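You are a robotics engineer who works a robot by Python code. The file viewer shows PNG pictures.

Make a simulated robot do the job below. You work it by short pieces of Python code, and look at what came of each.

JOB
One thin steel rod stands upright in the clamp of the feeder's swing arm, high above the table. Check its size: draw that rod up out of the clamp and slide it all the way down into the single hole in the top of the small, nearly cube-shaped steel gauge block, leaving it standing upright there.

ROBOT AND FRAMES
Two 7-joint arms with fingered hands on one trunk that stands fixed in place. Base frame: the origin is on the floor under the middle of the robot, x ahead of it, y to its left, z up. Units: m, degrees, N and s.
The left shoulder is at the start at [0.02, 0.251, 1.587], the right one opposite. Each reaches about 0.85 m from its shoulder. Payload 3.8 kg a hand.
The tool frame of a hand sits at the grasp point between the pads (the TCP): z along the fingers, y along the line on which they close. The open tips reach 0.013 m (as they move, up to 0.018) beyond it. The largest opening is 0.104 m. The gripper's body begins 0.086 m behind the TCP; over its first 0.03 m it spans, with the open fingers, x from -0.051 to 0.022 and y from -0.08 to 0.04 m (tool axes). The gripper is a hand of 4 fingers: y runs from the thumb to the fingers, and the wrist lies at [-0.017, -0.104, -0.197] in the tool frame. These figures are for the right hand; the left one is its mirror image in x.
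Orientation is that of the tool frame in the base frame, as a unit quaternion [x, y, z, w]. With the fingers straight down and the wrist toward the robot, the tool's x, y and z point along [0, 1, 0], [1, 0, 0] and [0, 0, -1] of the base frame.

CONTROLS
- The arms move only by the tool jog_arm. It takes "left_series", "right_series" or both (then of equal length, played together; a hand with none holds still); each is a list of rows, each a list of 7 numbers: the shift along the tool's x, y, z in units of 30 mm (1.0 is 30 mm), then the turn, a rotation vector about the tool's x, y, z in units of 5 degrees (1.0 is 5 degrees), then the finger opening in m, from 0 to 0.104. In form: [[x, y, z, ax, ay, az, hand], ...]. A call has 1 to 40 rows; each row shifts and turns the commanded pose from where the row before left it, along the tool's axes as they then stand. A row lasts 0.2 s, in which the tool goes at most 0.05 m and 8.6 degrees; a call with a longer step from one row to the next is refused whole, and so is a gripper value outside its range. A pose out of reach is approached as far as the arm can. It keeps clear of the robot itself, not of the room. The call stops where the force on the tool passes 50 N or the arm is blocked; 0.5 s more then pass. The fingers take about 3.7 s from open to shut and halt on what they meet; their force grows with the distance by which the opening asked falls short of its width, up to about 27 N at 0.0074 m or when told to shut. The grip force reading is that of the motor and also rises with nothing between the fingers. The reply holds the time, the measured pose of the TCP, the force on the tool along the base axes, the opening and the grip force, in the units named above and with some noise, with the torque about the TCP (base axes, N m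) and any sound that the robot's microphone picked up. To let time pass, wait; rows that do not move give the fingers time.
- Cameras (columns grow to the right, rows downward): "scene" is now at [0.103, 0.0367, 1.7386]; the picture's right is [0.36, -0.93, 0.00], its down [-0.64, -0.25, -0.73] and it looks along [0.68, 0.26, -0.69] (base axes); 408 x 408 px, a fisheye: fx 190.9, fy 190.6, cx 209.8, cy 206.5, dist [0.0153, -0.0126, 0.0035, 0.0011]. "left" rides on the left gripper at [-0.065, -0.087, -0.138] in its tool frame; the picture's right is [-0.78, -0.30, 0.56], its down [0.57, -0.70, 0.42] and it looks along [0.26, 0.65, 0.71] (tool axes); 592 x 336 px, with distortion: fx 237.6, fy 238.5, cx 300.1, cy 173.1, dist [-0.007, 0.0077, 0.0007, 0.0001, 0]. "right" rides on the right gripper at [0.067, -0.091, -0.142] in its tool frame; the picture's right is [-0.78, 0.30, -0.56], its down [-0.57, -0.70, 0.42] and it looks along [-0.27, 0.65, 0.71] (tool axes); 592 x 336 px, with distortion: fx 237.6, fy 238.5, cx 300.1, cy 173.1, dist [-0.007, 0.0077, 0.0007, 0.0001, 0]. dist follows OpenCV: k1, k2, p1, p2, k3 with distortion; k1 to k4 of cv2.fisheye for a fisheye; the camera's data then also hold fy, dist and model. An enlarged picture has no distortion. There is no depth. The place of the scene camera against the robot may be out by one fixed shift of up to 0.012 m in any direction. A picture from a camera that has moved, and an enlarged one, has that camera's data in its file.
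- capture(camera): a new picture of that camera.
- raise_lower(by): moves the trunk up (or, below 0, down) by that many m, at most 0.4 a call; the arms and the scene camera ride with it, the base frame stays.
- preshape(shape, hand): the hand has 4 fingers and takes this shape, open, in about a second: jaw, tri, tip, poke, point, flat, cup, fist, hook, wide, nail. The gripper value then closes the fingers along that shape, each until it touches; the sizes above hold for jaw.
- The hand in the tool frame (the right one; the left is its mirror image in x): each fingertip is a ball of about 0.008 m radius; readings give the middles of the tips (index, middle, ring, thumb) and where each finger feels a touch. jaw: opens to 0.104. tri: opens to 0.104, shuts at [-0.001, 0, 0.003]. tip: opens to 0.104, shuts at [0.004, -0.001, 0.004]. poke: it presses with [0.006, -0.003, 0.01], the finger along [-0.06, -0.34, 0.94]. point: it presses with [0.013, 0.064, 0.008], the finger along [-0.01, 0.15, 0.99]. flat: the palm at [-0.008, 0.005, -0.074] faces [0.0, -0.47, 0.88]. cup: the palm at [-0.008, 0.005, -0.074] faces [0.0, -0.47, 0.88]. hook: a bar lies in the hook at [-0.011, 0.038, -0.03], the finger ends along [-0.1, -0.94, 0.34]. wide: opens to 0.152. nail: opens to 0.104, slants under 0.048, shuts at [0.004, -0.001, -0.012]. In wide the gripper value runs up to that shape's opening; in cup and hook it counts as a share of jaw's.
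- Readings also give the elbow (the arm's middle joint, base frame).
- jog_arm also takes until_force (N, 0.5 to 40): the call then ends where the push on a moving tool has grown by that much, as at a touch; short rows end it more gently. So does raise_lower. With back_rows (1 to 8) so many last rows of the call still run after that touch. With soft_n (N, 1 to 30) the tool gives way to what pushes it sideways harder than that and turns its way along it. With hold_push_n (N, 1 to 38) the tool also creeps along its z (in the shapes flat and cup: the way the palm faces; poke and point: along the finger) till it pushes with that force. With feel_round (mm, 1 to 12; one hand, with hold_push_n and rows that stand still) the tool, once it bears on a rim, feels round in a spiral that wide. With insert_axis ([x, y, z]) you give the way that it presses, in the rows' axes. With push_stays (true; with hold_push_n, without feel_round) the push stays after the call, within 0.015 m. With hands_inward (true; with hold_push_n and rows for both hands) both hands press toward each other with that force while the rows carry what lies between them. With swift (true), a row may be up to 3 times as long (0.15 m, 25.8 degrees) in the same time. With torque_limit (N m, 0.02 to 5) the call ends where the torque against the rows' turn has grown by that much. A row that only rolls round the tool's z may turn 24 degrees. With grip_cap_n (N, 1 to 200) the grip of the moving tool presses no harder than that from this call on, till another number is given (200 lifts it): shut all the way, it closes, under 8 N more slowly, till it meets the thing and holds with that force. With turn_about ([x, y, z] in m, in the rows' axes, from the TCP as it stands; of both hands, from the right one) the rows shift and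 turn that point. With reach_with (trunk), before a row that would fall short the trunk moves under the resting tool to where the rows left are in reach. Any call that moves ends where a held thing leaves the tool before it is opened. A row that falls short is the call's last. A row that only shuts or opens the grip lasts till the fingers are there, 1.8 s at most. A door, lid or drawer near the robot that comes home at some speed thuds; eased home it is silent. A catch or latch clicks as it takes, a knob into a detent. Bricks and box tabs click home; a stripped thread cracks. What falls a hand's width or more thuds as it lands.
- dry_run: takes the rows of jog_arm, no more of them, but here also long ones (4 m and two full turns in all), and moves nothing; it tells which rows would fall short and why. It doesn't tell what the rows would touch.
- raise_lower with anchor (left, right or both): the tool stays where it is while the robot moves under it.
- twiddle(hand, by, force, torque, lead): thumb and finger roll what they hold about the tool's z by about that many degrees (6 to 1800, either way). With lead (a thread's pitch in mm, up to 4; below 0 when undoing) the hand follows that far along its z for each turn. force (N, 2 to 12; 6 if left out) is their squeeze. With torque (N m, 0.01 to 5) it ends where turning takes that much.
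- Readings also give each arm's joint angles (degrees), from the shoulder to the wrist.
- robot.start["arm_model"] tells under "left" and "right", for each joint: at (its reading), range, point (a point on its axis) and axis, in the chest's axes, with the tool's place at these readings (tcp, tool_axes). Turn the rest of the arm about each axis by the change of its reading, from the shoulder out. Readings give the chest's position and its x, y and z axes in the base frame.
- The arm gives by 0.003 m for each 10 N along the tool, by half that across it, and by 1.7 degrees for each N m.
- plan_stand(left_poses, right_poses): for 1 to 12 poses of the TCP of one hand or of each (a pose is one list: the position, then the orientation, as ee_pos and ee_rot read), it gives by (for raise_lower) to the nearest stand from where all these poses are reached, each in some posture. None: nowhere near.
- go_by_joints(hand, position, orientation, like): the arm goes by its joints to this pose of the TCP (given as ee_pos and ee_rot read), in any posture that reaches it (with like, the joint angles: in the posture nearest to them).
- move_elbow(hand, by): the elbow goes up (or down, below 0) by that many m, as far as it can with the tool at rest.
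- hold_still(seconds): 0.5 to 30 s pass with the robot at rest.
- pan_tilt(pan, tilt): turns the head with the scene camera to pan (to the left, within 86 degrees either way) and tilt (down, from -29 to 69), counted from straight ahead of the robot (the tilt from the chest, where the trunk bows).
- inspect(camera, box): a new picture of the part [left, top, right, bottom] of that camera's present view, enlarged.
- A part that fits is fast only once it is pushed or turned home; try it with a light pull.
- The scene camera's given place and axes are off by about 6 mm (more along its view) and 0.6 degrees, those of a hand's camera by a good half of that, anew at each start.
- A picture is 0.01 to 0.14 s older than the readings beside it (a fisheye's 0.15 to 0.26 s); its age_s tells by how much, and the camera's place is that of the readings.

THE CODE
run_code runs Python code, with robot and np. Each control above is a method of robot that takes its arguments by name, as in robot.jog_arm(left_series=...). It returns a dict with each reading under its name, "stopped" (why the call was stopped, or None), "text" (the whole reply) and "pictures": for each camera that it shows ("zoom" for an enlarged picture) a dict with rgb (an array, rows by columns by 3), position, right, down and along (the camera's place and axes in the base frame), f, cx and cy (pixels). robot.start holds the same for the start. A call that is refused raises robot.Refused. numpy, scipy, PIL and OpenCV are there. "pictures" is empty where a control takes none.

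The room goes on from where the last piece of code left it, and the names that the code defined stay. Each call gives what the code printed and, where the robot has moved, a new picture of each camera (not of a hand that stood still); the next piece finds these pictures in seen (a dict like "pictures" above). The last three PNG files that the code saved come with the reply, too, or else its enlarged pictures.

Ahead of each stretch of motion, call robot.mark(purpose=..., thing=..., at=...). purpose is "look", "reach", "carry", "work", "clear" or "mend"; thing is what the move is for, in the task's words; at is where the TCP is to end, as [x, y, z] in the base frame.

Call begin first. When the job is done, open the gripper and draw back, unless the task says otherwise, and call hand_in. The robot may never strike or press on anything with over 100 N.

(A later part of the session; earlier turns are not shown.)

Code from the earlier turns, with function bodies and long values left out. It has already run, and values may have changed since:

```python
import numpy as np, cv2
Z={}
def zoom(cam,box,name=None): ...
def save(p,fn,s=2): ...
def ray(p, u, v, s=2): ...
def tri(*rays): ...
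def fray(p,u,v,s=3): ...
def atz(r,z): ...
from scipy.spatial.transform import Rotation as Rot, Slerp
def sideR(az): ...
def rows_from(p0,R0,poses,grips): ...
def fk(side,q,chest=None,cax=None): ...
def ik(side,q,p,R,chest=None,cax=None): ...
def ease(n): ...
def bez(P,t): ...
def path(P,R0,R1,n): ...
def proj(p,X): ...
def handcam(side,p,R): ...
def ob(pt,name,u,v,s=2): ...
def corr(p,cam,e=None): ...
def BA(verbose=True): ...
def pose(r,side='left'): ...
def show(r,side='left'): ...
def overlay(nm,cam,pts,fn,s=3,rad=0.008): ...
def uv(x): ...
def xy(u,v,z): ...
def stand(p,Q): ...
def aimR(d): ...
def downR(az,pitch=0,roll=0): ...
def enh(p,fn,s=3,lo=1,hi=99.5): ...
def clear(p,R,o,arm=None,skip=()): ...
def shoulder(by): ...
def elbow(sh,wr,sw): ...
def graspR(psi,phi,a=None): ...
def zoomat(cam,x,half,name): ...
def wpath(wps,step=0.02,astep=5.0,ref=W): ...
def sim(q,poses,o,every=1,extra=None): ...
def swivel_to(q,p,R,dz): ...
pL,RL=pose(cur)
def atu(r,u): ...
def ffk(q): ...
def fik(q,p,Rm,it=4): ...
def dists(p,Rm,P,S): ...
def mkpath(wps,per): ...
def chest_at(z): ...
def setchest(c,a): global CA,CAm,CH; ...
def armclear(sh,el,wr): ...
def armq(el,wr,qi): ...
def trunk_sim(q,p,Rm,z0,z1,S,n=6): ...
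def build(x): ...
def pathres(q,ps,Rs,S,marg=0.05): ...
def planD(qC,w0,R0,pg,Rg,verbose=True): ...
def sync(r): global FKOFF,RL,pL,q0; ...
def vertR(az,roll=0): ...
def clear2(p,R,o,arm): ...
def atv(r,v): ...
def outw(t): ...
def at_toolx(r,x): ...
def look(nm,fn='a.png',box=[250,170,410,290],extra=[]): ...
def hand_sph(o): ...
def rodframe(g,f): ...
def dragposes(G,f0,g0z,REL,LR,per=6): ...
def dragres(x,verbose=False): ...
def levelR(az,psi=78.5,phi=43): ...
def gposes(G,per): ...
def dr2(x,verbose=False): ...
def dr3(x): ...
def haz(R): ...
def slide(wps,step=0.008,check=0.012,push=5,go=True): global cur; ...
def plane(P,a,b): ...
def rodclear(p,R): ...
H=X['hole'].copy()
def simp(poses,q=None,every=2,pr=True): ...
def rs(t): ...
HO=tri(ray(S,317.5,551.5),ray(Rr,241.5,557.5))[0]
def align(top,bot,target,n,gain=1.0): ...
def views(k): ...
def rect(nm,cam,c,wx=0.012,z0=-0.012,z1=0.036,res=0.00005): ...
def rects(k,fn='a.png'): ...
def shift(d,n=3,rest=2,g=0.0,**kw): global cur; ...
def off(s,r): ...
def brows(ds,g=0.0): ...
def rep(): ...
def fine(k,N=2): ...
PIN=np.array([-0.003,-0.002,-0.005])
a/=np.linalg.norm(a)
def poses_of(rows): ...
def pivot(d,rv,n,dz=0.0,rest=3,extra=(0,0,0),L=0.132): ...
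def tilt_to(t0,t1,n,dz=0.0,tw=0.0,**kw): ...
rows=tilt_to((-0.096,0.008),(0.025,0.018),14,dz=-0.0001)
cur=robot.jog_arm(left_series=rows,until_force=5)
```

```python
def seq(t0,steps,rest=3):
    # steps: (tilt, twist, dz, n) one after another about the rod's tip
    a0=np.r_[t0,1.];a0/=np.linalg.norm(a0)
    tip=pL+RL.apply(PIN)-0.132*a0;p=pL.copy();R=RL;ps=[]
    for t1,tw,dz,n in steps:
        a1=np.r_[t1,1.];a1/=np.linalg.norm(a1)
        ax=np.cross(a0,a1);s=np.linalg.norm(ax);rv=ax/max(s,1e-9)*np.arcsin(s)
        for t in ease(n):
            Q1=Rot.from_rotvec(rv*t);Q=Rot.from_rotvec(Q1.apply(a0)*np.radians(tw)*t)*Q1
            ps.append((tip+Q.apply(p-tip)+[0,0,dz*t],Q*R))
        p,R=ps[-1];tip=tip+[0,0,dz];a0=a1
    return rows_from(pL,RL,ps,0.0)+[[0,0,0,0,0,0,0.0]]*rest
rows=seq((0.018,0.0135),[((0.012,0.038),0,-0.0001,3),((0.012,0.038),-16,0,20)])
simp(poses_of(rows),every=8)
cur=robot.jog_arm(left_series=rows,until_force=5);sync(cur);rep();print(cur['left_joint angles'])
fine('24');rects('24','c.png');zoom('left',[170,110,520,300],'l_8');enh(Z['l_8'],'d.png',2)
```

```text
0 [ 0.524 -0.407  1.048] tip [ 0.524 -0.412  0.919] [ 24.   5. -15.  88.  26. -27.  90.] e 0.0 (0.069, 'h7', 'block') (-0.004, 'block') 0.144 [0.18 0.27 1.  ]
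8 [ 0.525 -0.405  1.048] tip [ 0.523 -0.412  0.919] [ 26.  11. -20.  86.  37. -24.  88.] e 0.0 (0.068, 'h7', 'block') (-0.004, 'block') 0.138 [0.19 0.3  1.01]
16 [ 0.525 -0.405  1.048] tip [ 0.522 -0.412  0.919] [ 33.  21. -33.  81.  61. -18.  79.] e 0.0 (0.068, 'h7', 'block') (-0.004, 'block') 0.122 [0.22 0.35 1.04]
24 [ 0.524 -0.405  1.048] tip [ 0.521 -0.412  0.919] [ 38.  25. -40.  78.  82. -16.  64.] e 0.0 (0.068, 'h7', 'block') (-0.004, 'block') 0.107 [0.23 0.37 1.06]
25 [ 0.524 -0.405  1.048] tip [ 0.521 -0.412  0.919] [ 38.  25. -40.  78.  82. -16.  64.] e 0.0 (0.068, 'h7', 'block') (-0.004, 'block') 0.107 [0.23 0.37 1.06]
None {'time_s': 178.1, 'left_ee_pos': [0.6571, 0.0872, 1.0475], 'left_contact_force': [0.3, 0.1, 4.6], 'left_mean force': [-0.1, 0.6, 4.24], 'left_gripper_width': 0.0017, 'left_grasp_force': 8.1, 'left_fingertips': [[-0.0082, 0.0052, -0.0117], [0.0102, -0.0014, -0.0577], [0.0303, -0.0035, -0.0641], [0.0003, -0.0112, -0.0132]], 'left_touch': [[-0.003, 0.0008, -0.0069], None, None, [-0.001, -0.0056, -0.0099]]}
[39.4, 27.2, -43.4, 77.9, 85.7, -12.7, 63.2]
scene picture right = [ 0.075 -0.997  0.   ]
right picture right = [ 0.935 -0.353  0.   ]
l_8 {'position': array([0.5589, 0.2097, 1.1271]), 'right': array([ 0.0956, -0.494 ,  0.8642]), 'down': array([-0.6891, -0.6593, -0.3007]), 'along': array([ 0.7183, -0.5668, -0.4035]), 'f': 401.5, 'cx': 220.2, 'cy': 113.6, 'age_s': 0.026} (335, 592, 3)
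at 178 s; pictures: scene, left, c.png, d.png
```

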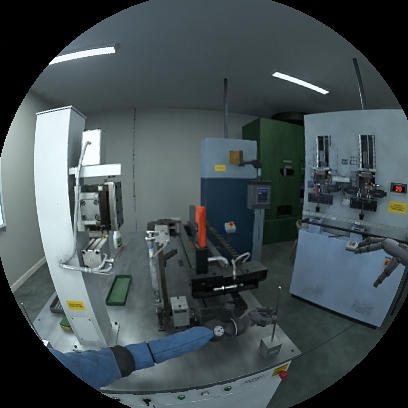

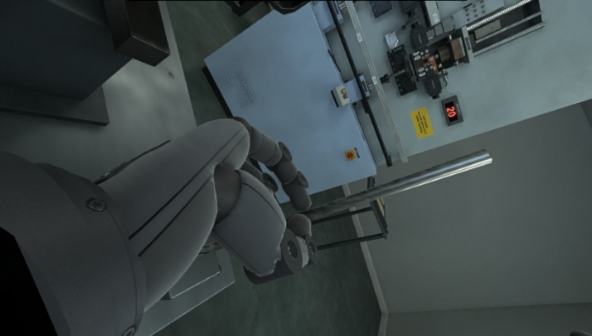

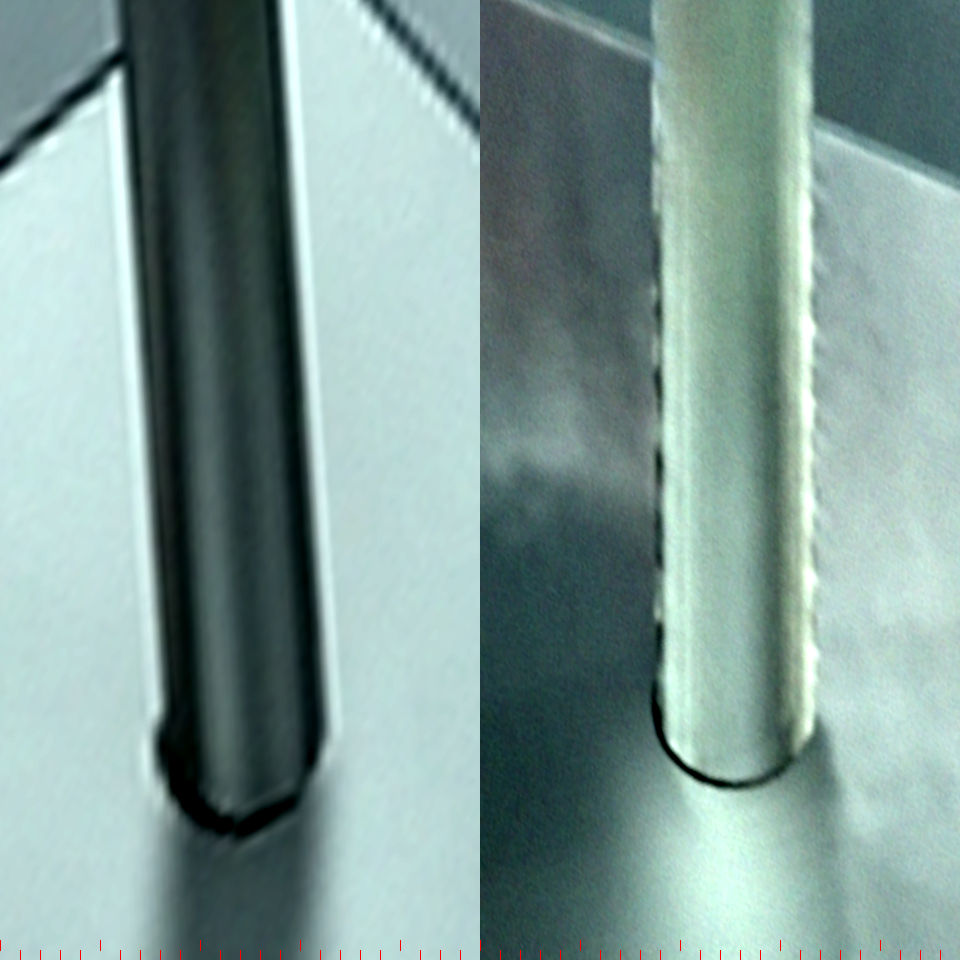

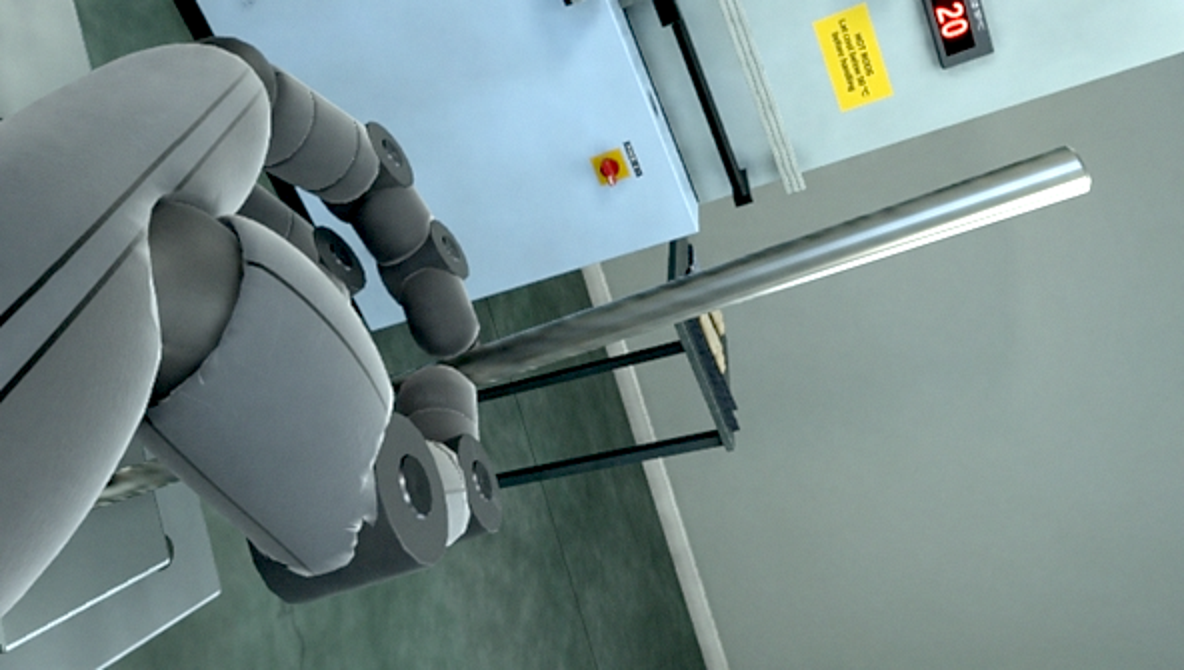

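```python
rows=seq((0.015,0.06),[((0.105,0.06),0,0.0008,10),((0.105,0.06),-10,0,14)])
simp(poses_of(rows),every=8)
cur=robot.jog_arm(left_series=rows,until_force=5);sync(cur);rep();print(cur['left_joint angles'])
fine('25');rects('25','c.png');zoom('left',[170,110,520,300],'l_8');enh(Z['l_8'],'d.png',2)
```

```text
0 [ 0.527 -0.404  1.048] tip [ 0.523 -0.411  0.919] [ 40.  27. -44.  78.  85. -13.  64.] e 0.0 (0.068, 'h7', 'block') (-0.004, 'block') 0.105 [0.24 0.38 1.06]
8 [ 0.534 -0.411  1.047] tip [ 0.523 -0.411  0.919] [ 42.  27. -44.  76.  80. -17.  73.] e 0.0 (0.068, 'h7', 'block') (-0.004, 'block') 0.099 [0.25 0.38 1.07]
16 [ 0.534 -0.411  1.047] tip [ 0.523 -0.411  0.919] [ 43.  25. -40.  71.  97. -24.  53.] e 0.0 (0.062, 'h14', 'rail') (-0.004, 'block') 0.08 [0.25 0.37 1.07]
24 [ 0.534 -0.411  1.048] tip [ 0.522 -0.411  0.919] [ 43.  22. -36.  65. 105. -33.  41.] e 0.0001 (0.056, 'h14', 'rail') (-0.004, 'block') 0.061 [0.26 0.36 1.07]
26 [ 0.534 -0.411  1.048] tip [ 0.522 -0.411  0.919] [ 43.  22. -36.  65. 105. -33.  41.] e 0.0001 (0.056, 'h14', 'rail') (-0.004, 'block') 0.061 [0.26 0.36 1.07]
None {'time_s': 183.7, 'left_ee_pos': [0.668, 0.0837, 1.0472], 'left_contact_force': [0.1, 0.2, -1.2], 'left_mean force': [-0.17, 0.12, -0.82], 'left_gripper_width': 0.0016, 'left_grasp_force': 8.3, 'left_fingertips': [[-0.0079, 0.0064, -0.0118], [0.0102, -0.0014, -0.0577], [0.0303, -0.0035, -0.0641], [-0.0001, -0.0107, -0.0123]], 'left_touch': [[-0.0028, 0.0006, -0.0056], None, None, [-0.0015, -0.0055, -0.0089]]}
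[43.2, 21.6, -35.1, 65.5, 102.6, -32.9, 42.6]
scene picture right = [ 0.076 -0.997  0.   ]
right picture right = [ 0.936 -0.353  0.   ]
l_8 {'position': array([0.5999, 0.2226, 1.1334]), 'right': array([ 0.0792, -0.5041,  0.86  ]), 'down': array([-0.8194, -0.5242, -0.2317]), 'along': array([ 0.5677, -0.6864, -0.4547]), 'f': 401.5, 'cx': 220.2, 'cy': 113.6, 'age_s': 0.035} (335, 592, 3)
at 184 s; pictures: scene, left, c.png, d.png
```

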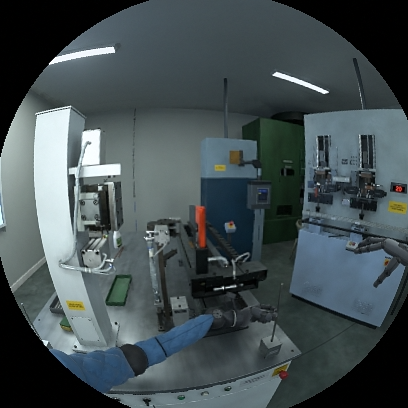

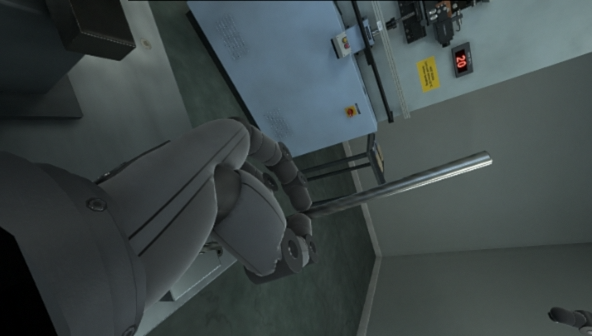

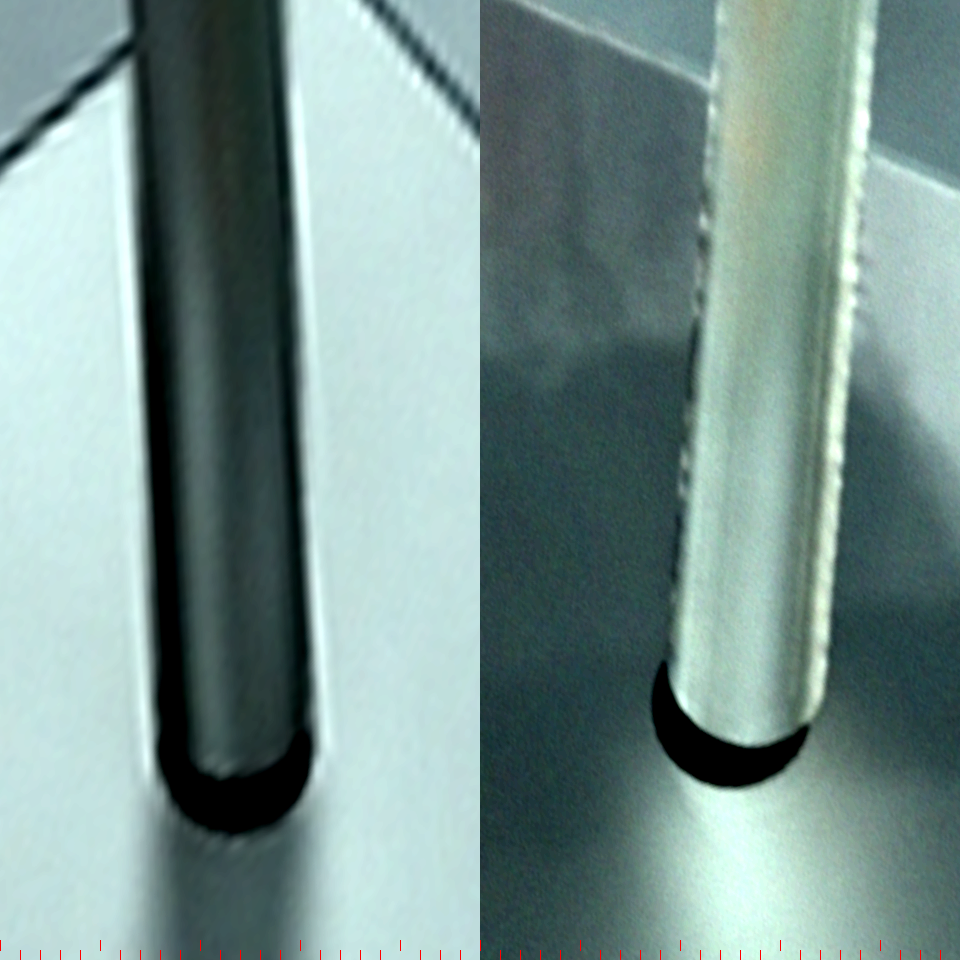

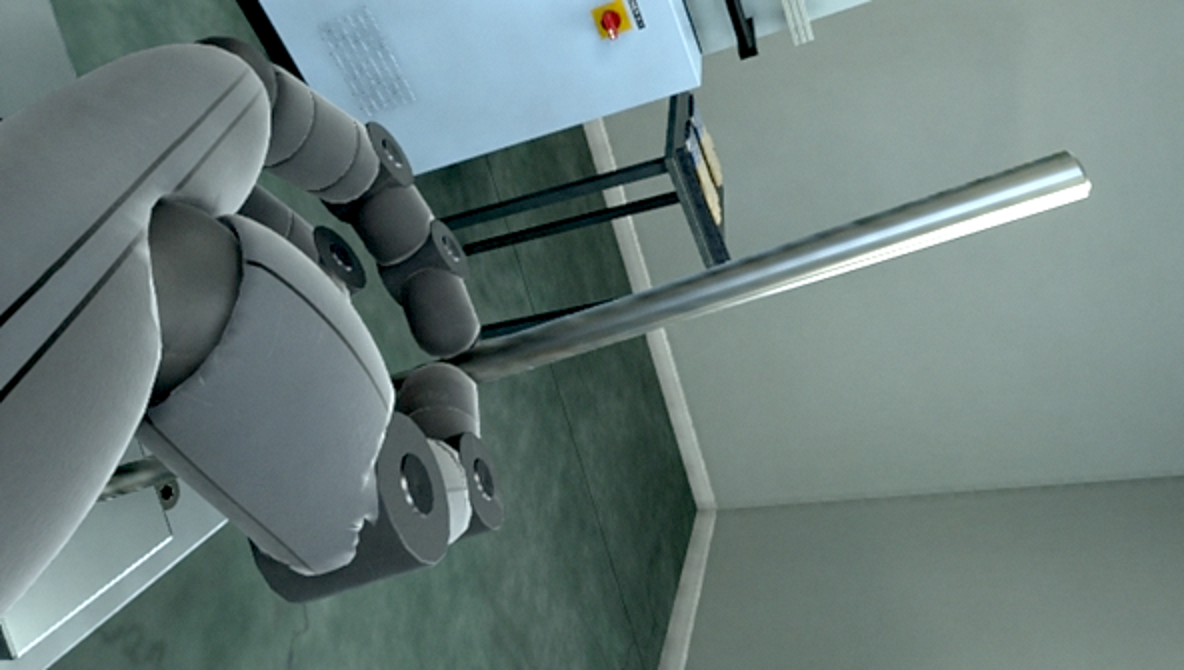

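```python
def seq(t0,steps,rest=3):
    a0=np.r_[t0,1.];a0/=np.linalg.norm(a0)
    tip=pL+RL.apply(PIN)-0.131*a0;p=pL.copy();R=RL;ps=[]
    for t1,tw,dp,n in steps:
        dp=np.array(dp,float);a1=np.r_[t1,1.];a1/=np.linalg.norm(a1)
        ax=np.cross(a0,a1);s=np.linalg.norm(ax);rv=ax/max(s,1e-9)*np.arcsin(s)
        for t in ease(n):
            Q1=Rot.from_rotvec(rv*t);Q=Rot.from_rotvec(Q1.apply(a0)*np.radians(tw)*t)*Q1
            ps.append((tip+Q.apply(p-tip)+dp*t,Q*R))
        p,R=ps[-1];tip=tip+dp;a0=a1
    return rows_from(pL,RL,ps,0.0)+[[0,0,0,0,0,0,0.0]]*rest
rows=seq((0.104,0.05),[((0.195,0.03),10,(-0.0024,-0.0003,0.0003),10)],rest=5)
simp(poses_of(rows),every=5)
cur=robot.jog_arm(left_series=rows,until_force=4);sync(cur);rep();print(cur['left_joint angles'])
fine('26');rects('26','c.png');zoom('left',[460,130,520,185],'l_t');enh(Z['l_t'],'d.png',2)
```

```text
0 [ 0.532 -0.414  1.047] tip [ 0.519 -0.412  0.919] [ 43.  22. -36.  66. 102. -32.  45.] e 0.0 (0.059, 'h14', 'rail') (-0.004, 'block') 0.066 [0.26 0.35 1.07]
5 [ 0.535 -0.419  1.046] tip [ 0.519 -0.412  0.918] [ 45.  26. -44.  71.  89. -24.  65.] e 0.0 (0.063, 'h14', 'rail') (-0.004, 'block') 0.085 [0.26 0.37 1.08]
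10 [ 0.537 -0.422  1.046] tip [ 0.519 -0.411  0.918] [ 46.  27. -47.  74.  75. -22.  84.] e 0.0 (0.066, 'h7', 'block') (-0.004, 'block') 0.099 [0.26 0.38 1.09]
14 [ 0.537 -0.422  1.046] tip [ 0.519 -0.411  0.918] [ 46.  27. -47.  74.  75. -22.  84.] e 0.0 (0.066, 'h7', 'block') (-0.004, 'block') 0.099 [0.26 0.38 1.09]
None {'time_s': 186.9, 'left_ee_pos': [0.6771, 0.0815, 1.0465], 'left_contact_force': [0.7, -0.7, -0.7], 'left_mean force': [-0.04, -0.06, -1.03], 'left_gripper_width': 0.0016, 'left_grasp_force': 8.2, 'left_fingertips': [[-0.0079, 0.0064, -0.0118], [0.0102, -0.0014, -0.0577], [0.0303, -0.0035, -0.0641], [-0.0001, -0.0107, -0.0123]], 'left_touch': [[-0.0033, 0.0005, -0.0063], None, None, [-0.0017, -0.006, -0.0087]]}
[46.5, 27.3, -47.8, 74.4, 75.4, -21.2, 83.2]
scene picture right = [ 0.076 -0.997  0.   ]
right picture right = [ 0.936 -0.353  0.   ]
l_t {'position': array([0.5963, 0.2043, 1.1422]), 'right': array([ 0.2402, -0.5155,  0.8225]), 'down': array([-0.7437, -0.6423, -0.1854]), 'along': array([ 0.6239, -0.5672, -0.5376]), 'f': 1449.1, 'cx': -863.1, 'cy': 262.6, 'age_s': 0.055} (335, 592, 3)
at 187 s; pictures: scene, left, c.png, d.png
```

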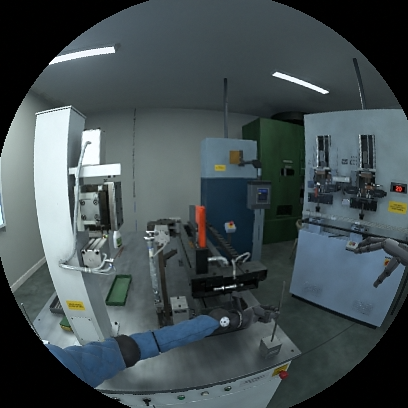

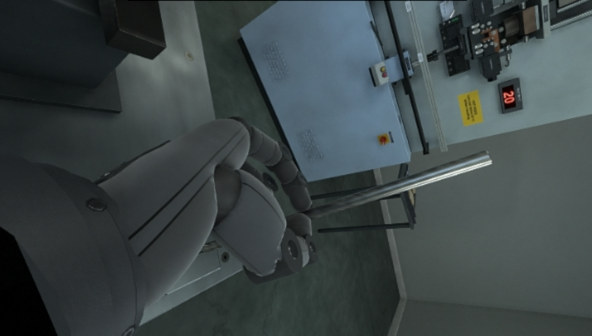

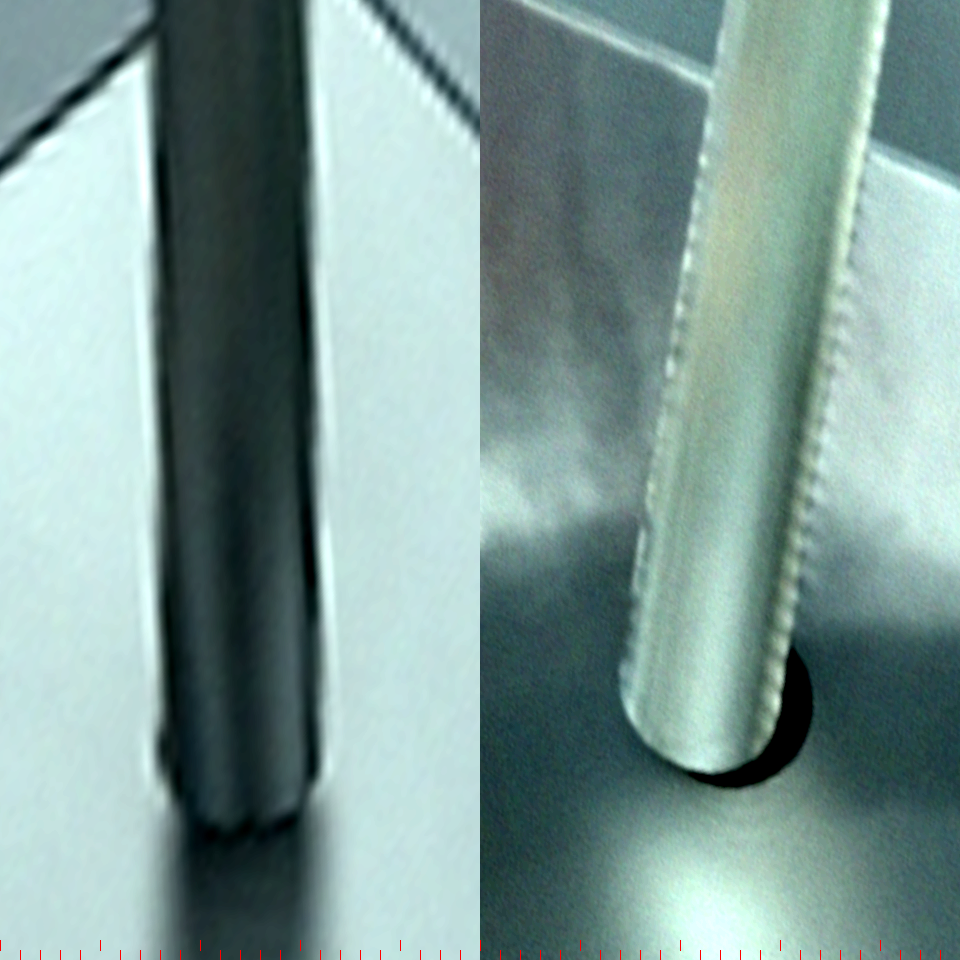

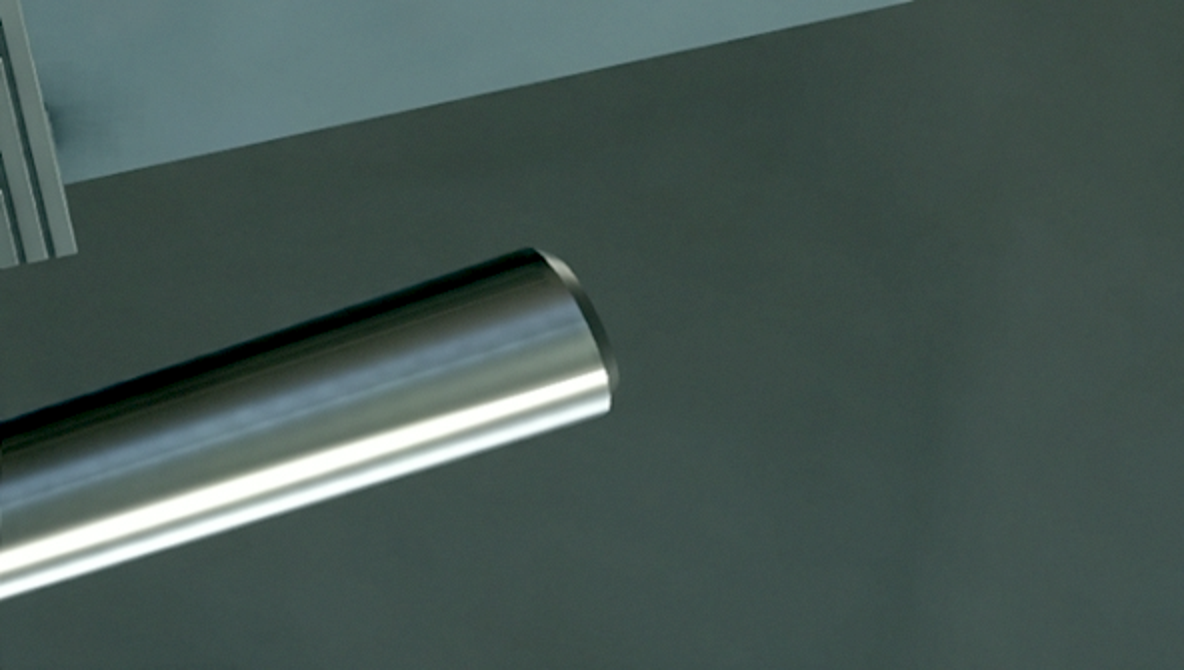

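```python
cur=robot.jog_arm(left_series=brows([[0,0,-0.00047]]*3+[[0,0,0]]*2+[[0.0007,0.00014,0]]*5+[[0,0,0]]*4));sync(cur);rep();print(cur['left_joint angles'])
fine('27');rects('27','c.png')
```

```text
None {'time_s': 189.8, 'left_ee_pos': [0.6806, 0.0832, 1.044], 'left_contact_force': [-0.4, 0.0, -0.8], 'left_mean force': [-0.05, -0.23, -1.03], 'left_gripper_width': 0.0018, 'left_grasp_force': 7.7, 'left_fingertips': [[-0.0079, 0.0064, -0.0118], [0.0102, -0.0014, -0.0577], [0.0303, -0.0035, -0.0641], [-0.0001, -0.0107, -0.0123]], 'left_touch': [[-0.0026, 0.0009, -0.0056], None, None, [-0.0024, -0.0061, -0.0094]]}
[46.9, 26.9, -47.8, 73.3, 77.0, -21.2, 81.4]
scene picture right = [ 0.076 -0.997  0.   ]
right picture right = [ 0.936 -0.353  0.   ]
at 190 s; pictures: scene, left, c.png
```

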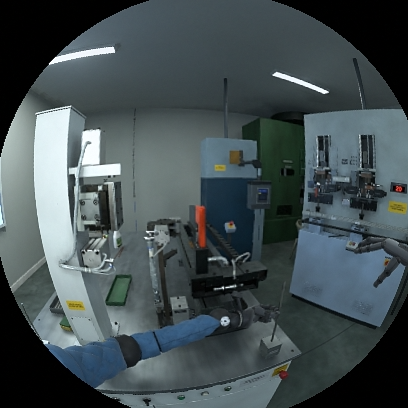

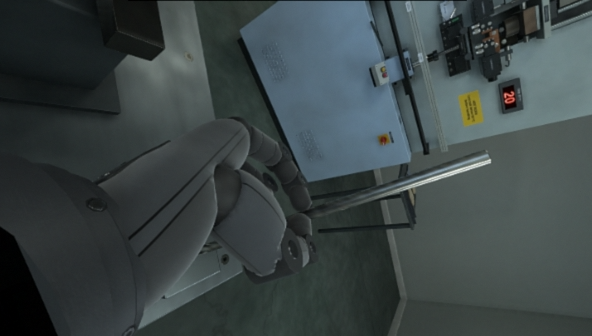

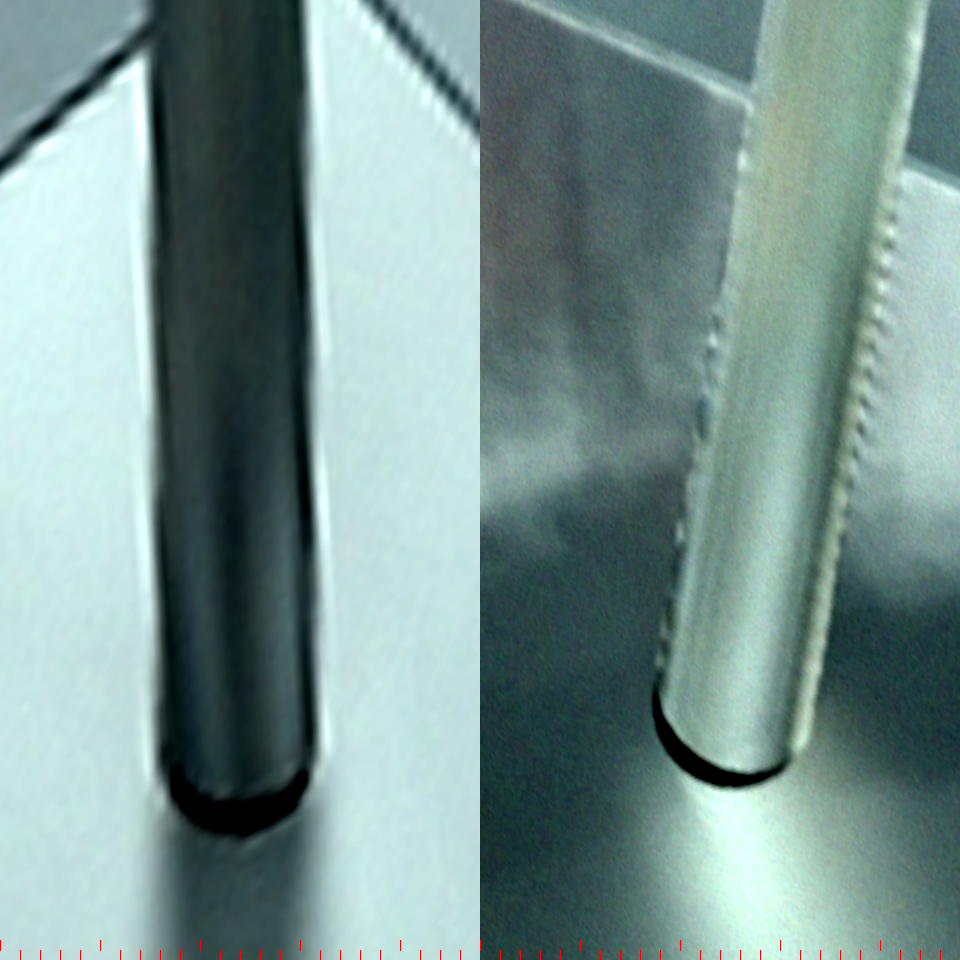

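```python
cur=robot.jog_arm(left_series=brows([[0,0,-0.0006]]+[[0.0004,0.00006,-0.0005]]*3+[[0,0,0]]*4));sync(cur);rep();print(cur['left_joint angles'])
fine('28');rects('28','c.png')
```

```text
None {'time_s': 191.5, 'left_ee_pos': [0.6802, 0.084, 1.043], 'left_contact_force': [0.6, 0.1, 2.1], 'left_mean force': [0.73, 0.04, 1.36], 'left_gripper_width': 0.0018, 'left_grasp_force': 8.4, 'left_fingertips': [[-0.0079, 0.0064, -0.0118], [0.0102, -0.0014, -0.0577], [0.0303, -0.0035, -0.0641], [-0.0001, -0.0107, -0.0123]], 'left_touch': [[-0.003, 0.0008, -0.0062], None, None, [-0.0017, -0.0057, -0.0087]]}
[46.9, 26.7, -47.7, 72.6, 78.3, -21.1, 79.8]
scene picture right = [ 0.076 -0.997  0.   ]
right picture right = [ 0.936 -0.353  0.   ]
at 192 s; pictures: scene, c.png
```

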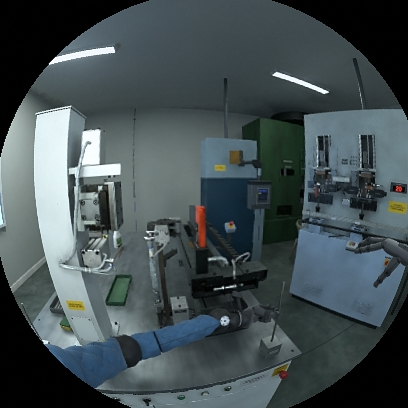

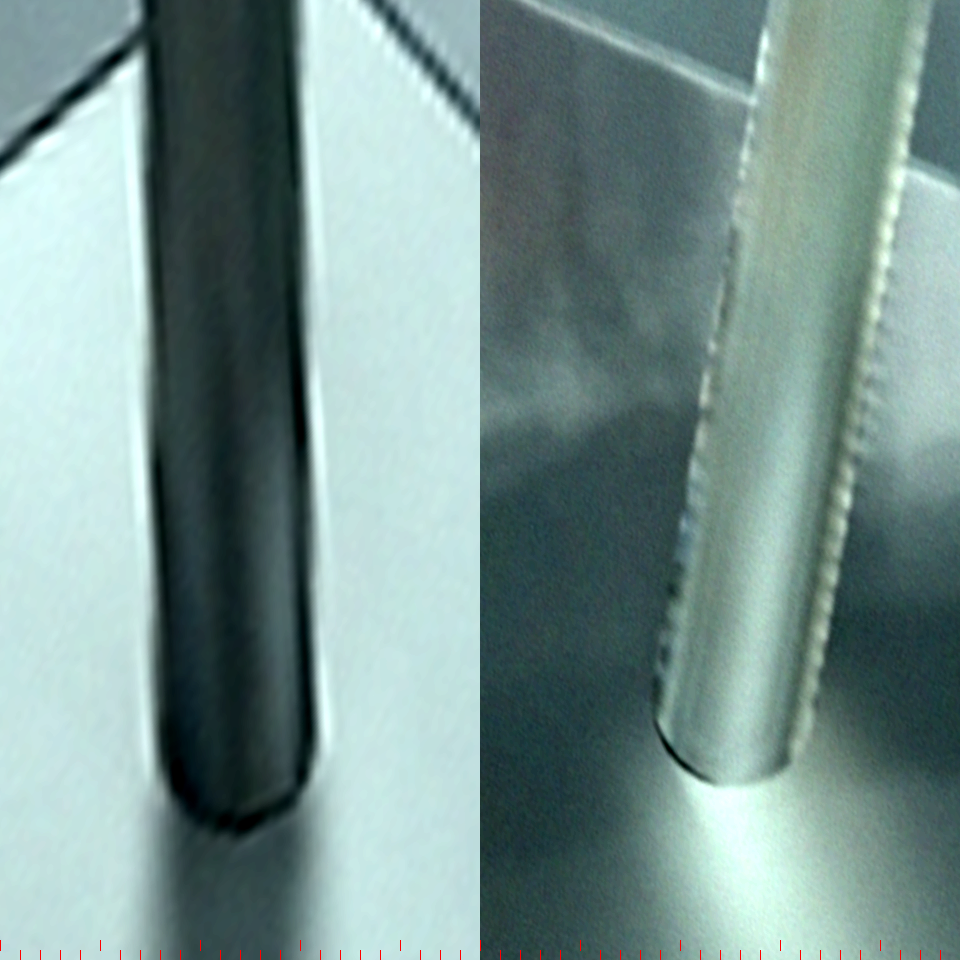

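```python
def tilt_rect(k,ss,sr):
    ns=[]
    for nm,cam,s in (('sf'+k,'scene',ss),('rf'+k,'right',sr)):
        P=corr(Z[nm],cam);v=HO-P['position'];h=v.copy();h[2]=0;h/=np.linalg.norm(h);e=np.array([h[1],-h[0],0])
        ns.append(np.cross(v,e*s+[0,0,1]))
    d=np.cross(*ns);return d[:2]/d[2]
print(tilt_rect('28',-0.023,0.168))
print('pinch now',pL+RL.apply(PIN))
zoomat('scene',H+[0.01,0,0.14],38,'s_28');enh(Z['s_28'],'a.png',2)
zoom('right',[30,150,220,320],'r_28');enh(Z['r_28'],'b.png',2)
```

```text
[0.21956025 0.04538019]
pinch now [0.67849825 0.08870718 1.04659812]
r_28 {'position': array([ 0.519 , -0.2609,  1.317 ]), 'right': array([ 0.5739, -0.5495,  0.6073]), 'down': array([ 0.369 , -0.4884, -0.7908]), 'along': array([ 0.7311,  0.6779, -0.0776]), 'f': 468.9, 'cx': 602.6, 'cy': 45.6, 'age_s': 0.038} (335, 592, 3)
at 192 s; pictures: a.png, b.png
```

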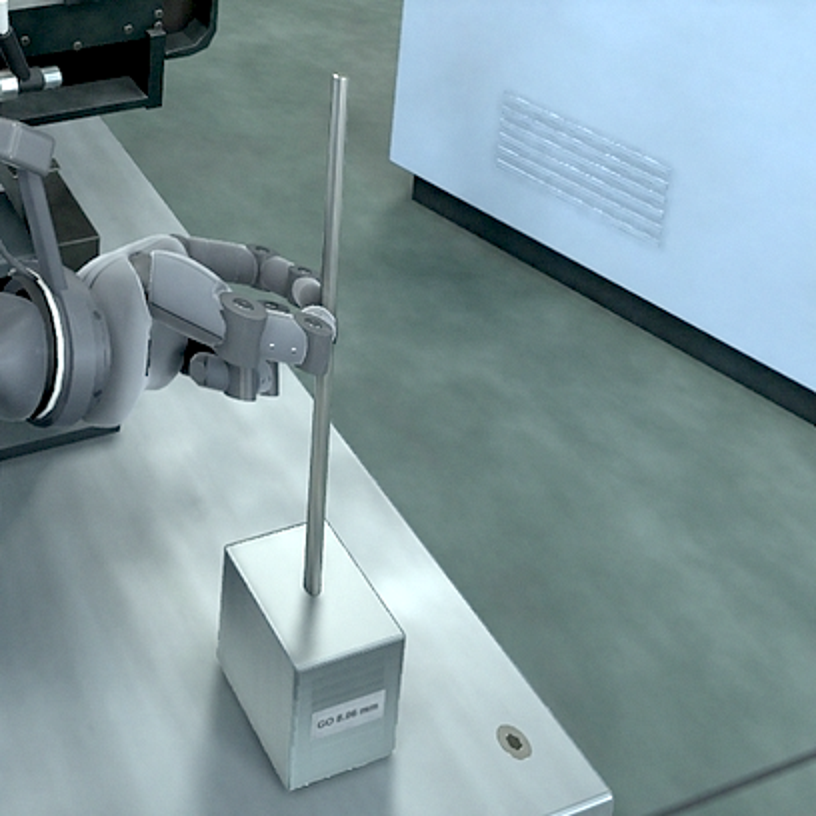

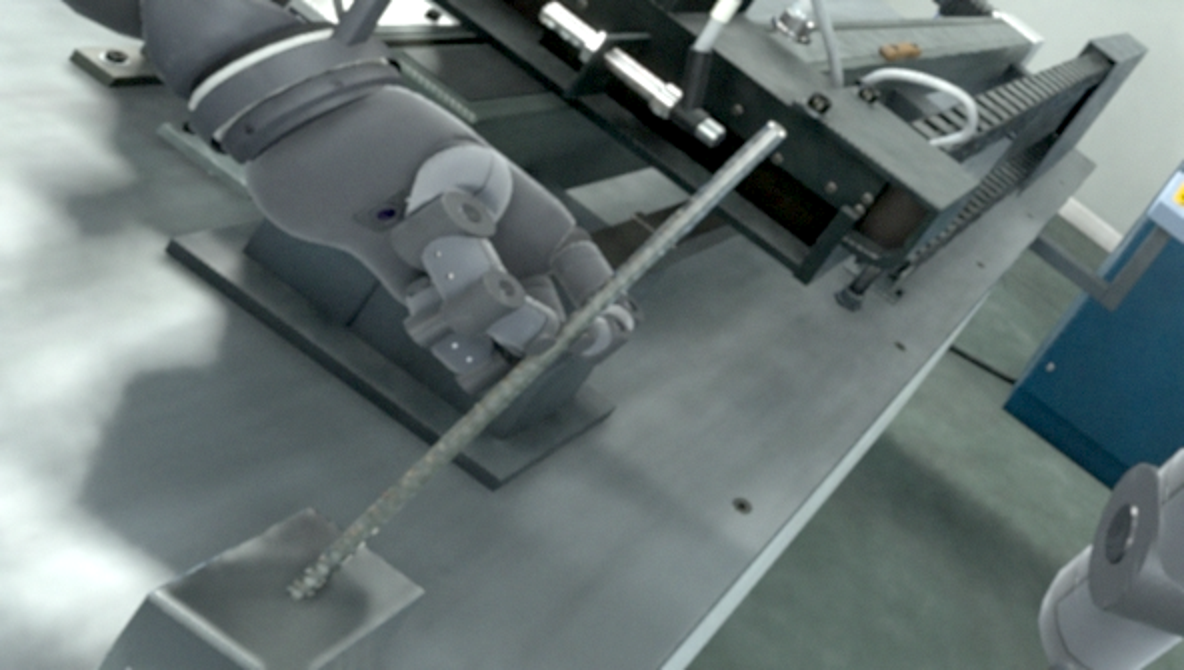

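```python
S=corr(Z['s_28'],'scene');Rr=corr(Z['r_28'],'right')
top=tri(ray(S,340,76),ray(Rr,777,129));ho=tri(ray(S,312.5,590),ray(Rr,299,591));d=top[0]-ho[0];print(top,ho,d[:2]/d[2],np.linalg.norm(d))
t0=0.5*(d[:2]/d[2]+np.array([0.2196,0.0454]))
rows=seq(t0,[(t0*0.25,0,(0,0,-0.0009),16)],rest=3)
simp(poses_of(rows),every=6)
cur=robot.jog_arm(left_series=rows,until_force=4.5);sync(cur);rep();print(cur['left_joint angles'])
fine('29');rects('29','c.png')
```

```text
(array([0.7052, 0.0932, 1.1592]), [0.0009, 0.0009]) (array([0.6521, 0.0824, 0.9169]), [0.0009, 0.0009]) [0.21914981 0.04457284] 0.24828519891447412
0 [ 0.54  -0.421  1.043] tip [ 0.523 -0.411  0.915] [ 47.  27. -48.  73.  78. -21.  80.] e 0.0 (0.063, 'h14', 'rail') (-0.004, 'block') 0.094 [0.26 0.38 1.09]
6 [ 0.533 -0.417  1.044] tip [ 0.523 -0.411  0.916] [ 45.  27. -48.  75.  76. -18.  79.] e 0.0 (0.066, 'h7', 'block') (-0.004, 'block') 0.1 [0.25 0.38 1.08]
12 [ 0.526 -0.412  1.045] tip [ 0.523 -0.412  0.916] [ 43.  28. -48.  77.  75. -14.  76.] e 0.0 (0.067, 'h7', 'block') (-0.004, 'block') 0.107 [0.25 0.38 1.08]
18 [ 0.523 -0.41   1.045] tip [ 0.523 -0.412  0.916] [ 43.  28. -48.  78.  75. -13.  75.] e 0.0 (0.068, 'h7', 'block') (-0.004, 'block') 0.109 [0.24 0.38 1.08]
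None {'time_s': 195.5, 'left_ee_pos': [0.6615, 0.08, 1.0442], 'left_contact_force': [-0.5, -0.5, -0.5], 'left_mean force': [-0.13, -0.15, -0.82], 'left_gripper_width': 0.0018, 'left_grasp_force': 7.8, 'left_fingertips': [[-0.0079, 0.0064, -0.0118], [0.0102, -0.0014, -0.0577], [0.0303, -0.0035, -0.0641], [-0.0001, -0.0107, -0.0123]], 'left_touch': [[-0.0032, 0.0009, -0.006], None, None, [-0.0018, -0.0065, -0.0091]]}
[42.6, 27.9, -47.6, 77.5, 76.4, -13.0, 73.5]
scene picture right = [ 0.076 -0.997  0.   ]
right picture right = [ 0.936 -0.353  0.   ]
at 196 s; pictures: scene, left, c.png
```

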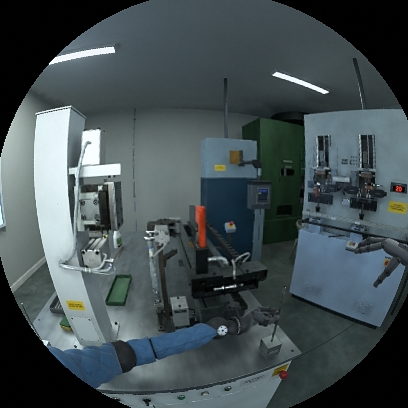

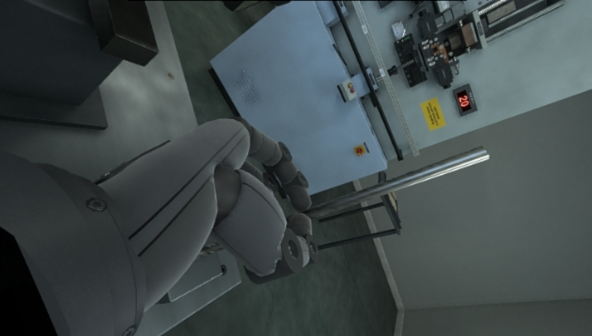

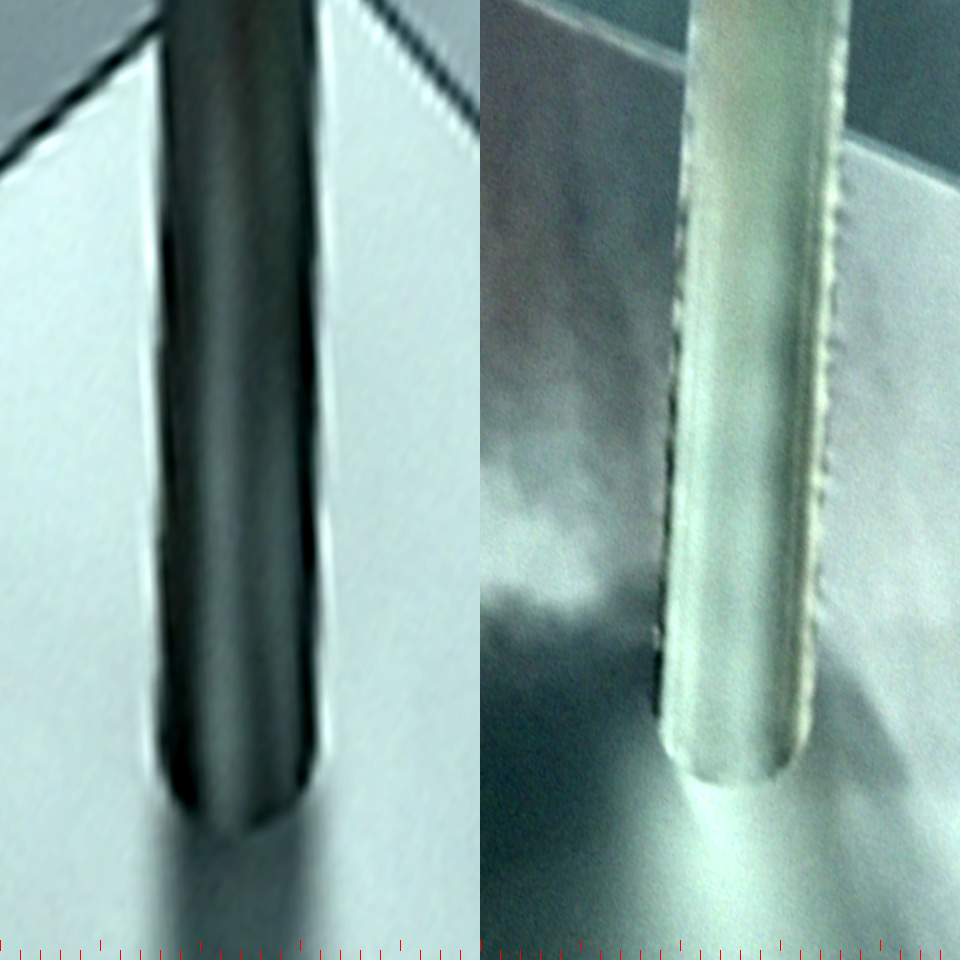

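```python
t0=tilt_rect('29',0.004,0.053);print(t0)
rows=seq(t0,[((0,0),0,(0,0,-0.002),7),((0,0),0,(0,0,-0.007),9)],rest=3)
robot.mark(purpose='work',thing='steel rod into the gauge block hole',at=[float(x) for x in poses_of(rows)[-1][0]])
cur=robot.jog_arm(left_series=rows,until_force=4);sync(cur);rep();print(cur['left_joint angles'])
fine('30');rects('30','c.png');zoom('left',[170,110,520,300],'l_8');enh(Z['l_8'],'d.png',2)
```

```text
[0.05793108 0.00012031]
None {'time_s': 200.2, 'left_ee_pos': [0.6541, 0.0792, 1.0354], 'left_contact_force': [0.2, 0.0, -1.2], 'left_mean force': [-0.01, 0.28, -1.12], 'left_gripper_width': 0.0019, 'left_grasp_force': 8.1, 'left_fingertips': [[-0.0079, 0.0064, -0.0118], [0.0102, -0.0014, -0.0577], [0.0303, -0.0035, -0.0641], [-0.0001, -0.0107, -0.0123]], 'left_touch': [[-0.0032, 0.001, -0.0056], None, None, [-0.0033, -0.0069, -0.0086]]}
[41.2, 28.5, -48.8, 77.5, 86.7, -8.9, 61.1]
scene picture right = [ 0.076 -0.997  0.   ]
right picture right = [ 0.936 -0.353  0.   ]
l_8 {'position': array([0.554 , 0.1972, 1.1176]), 'right': array([ 0.0572, -0.5436,  0.8374]), 'down': array([-0.683 , -0.6331, -0.3643]), 'along': array([ 0.7282, -0.551 , -0.4074]), 'f': 401.5, 'cx': 220.2, 'cy': 113.6, 'age_s': 0.03} (335, 592, 3)
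at 200 s; pictures: scene, left, c.png, d.png
```

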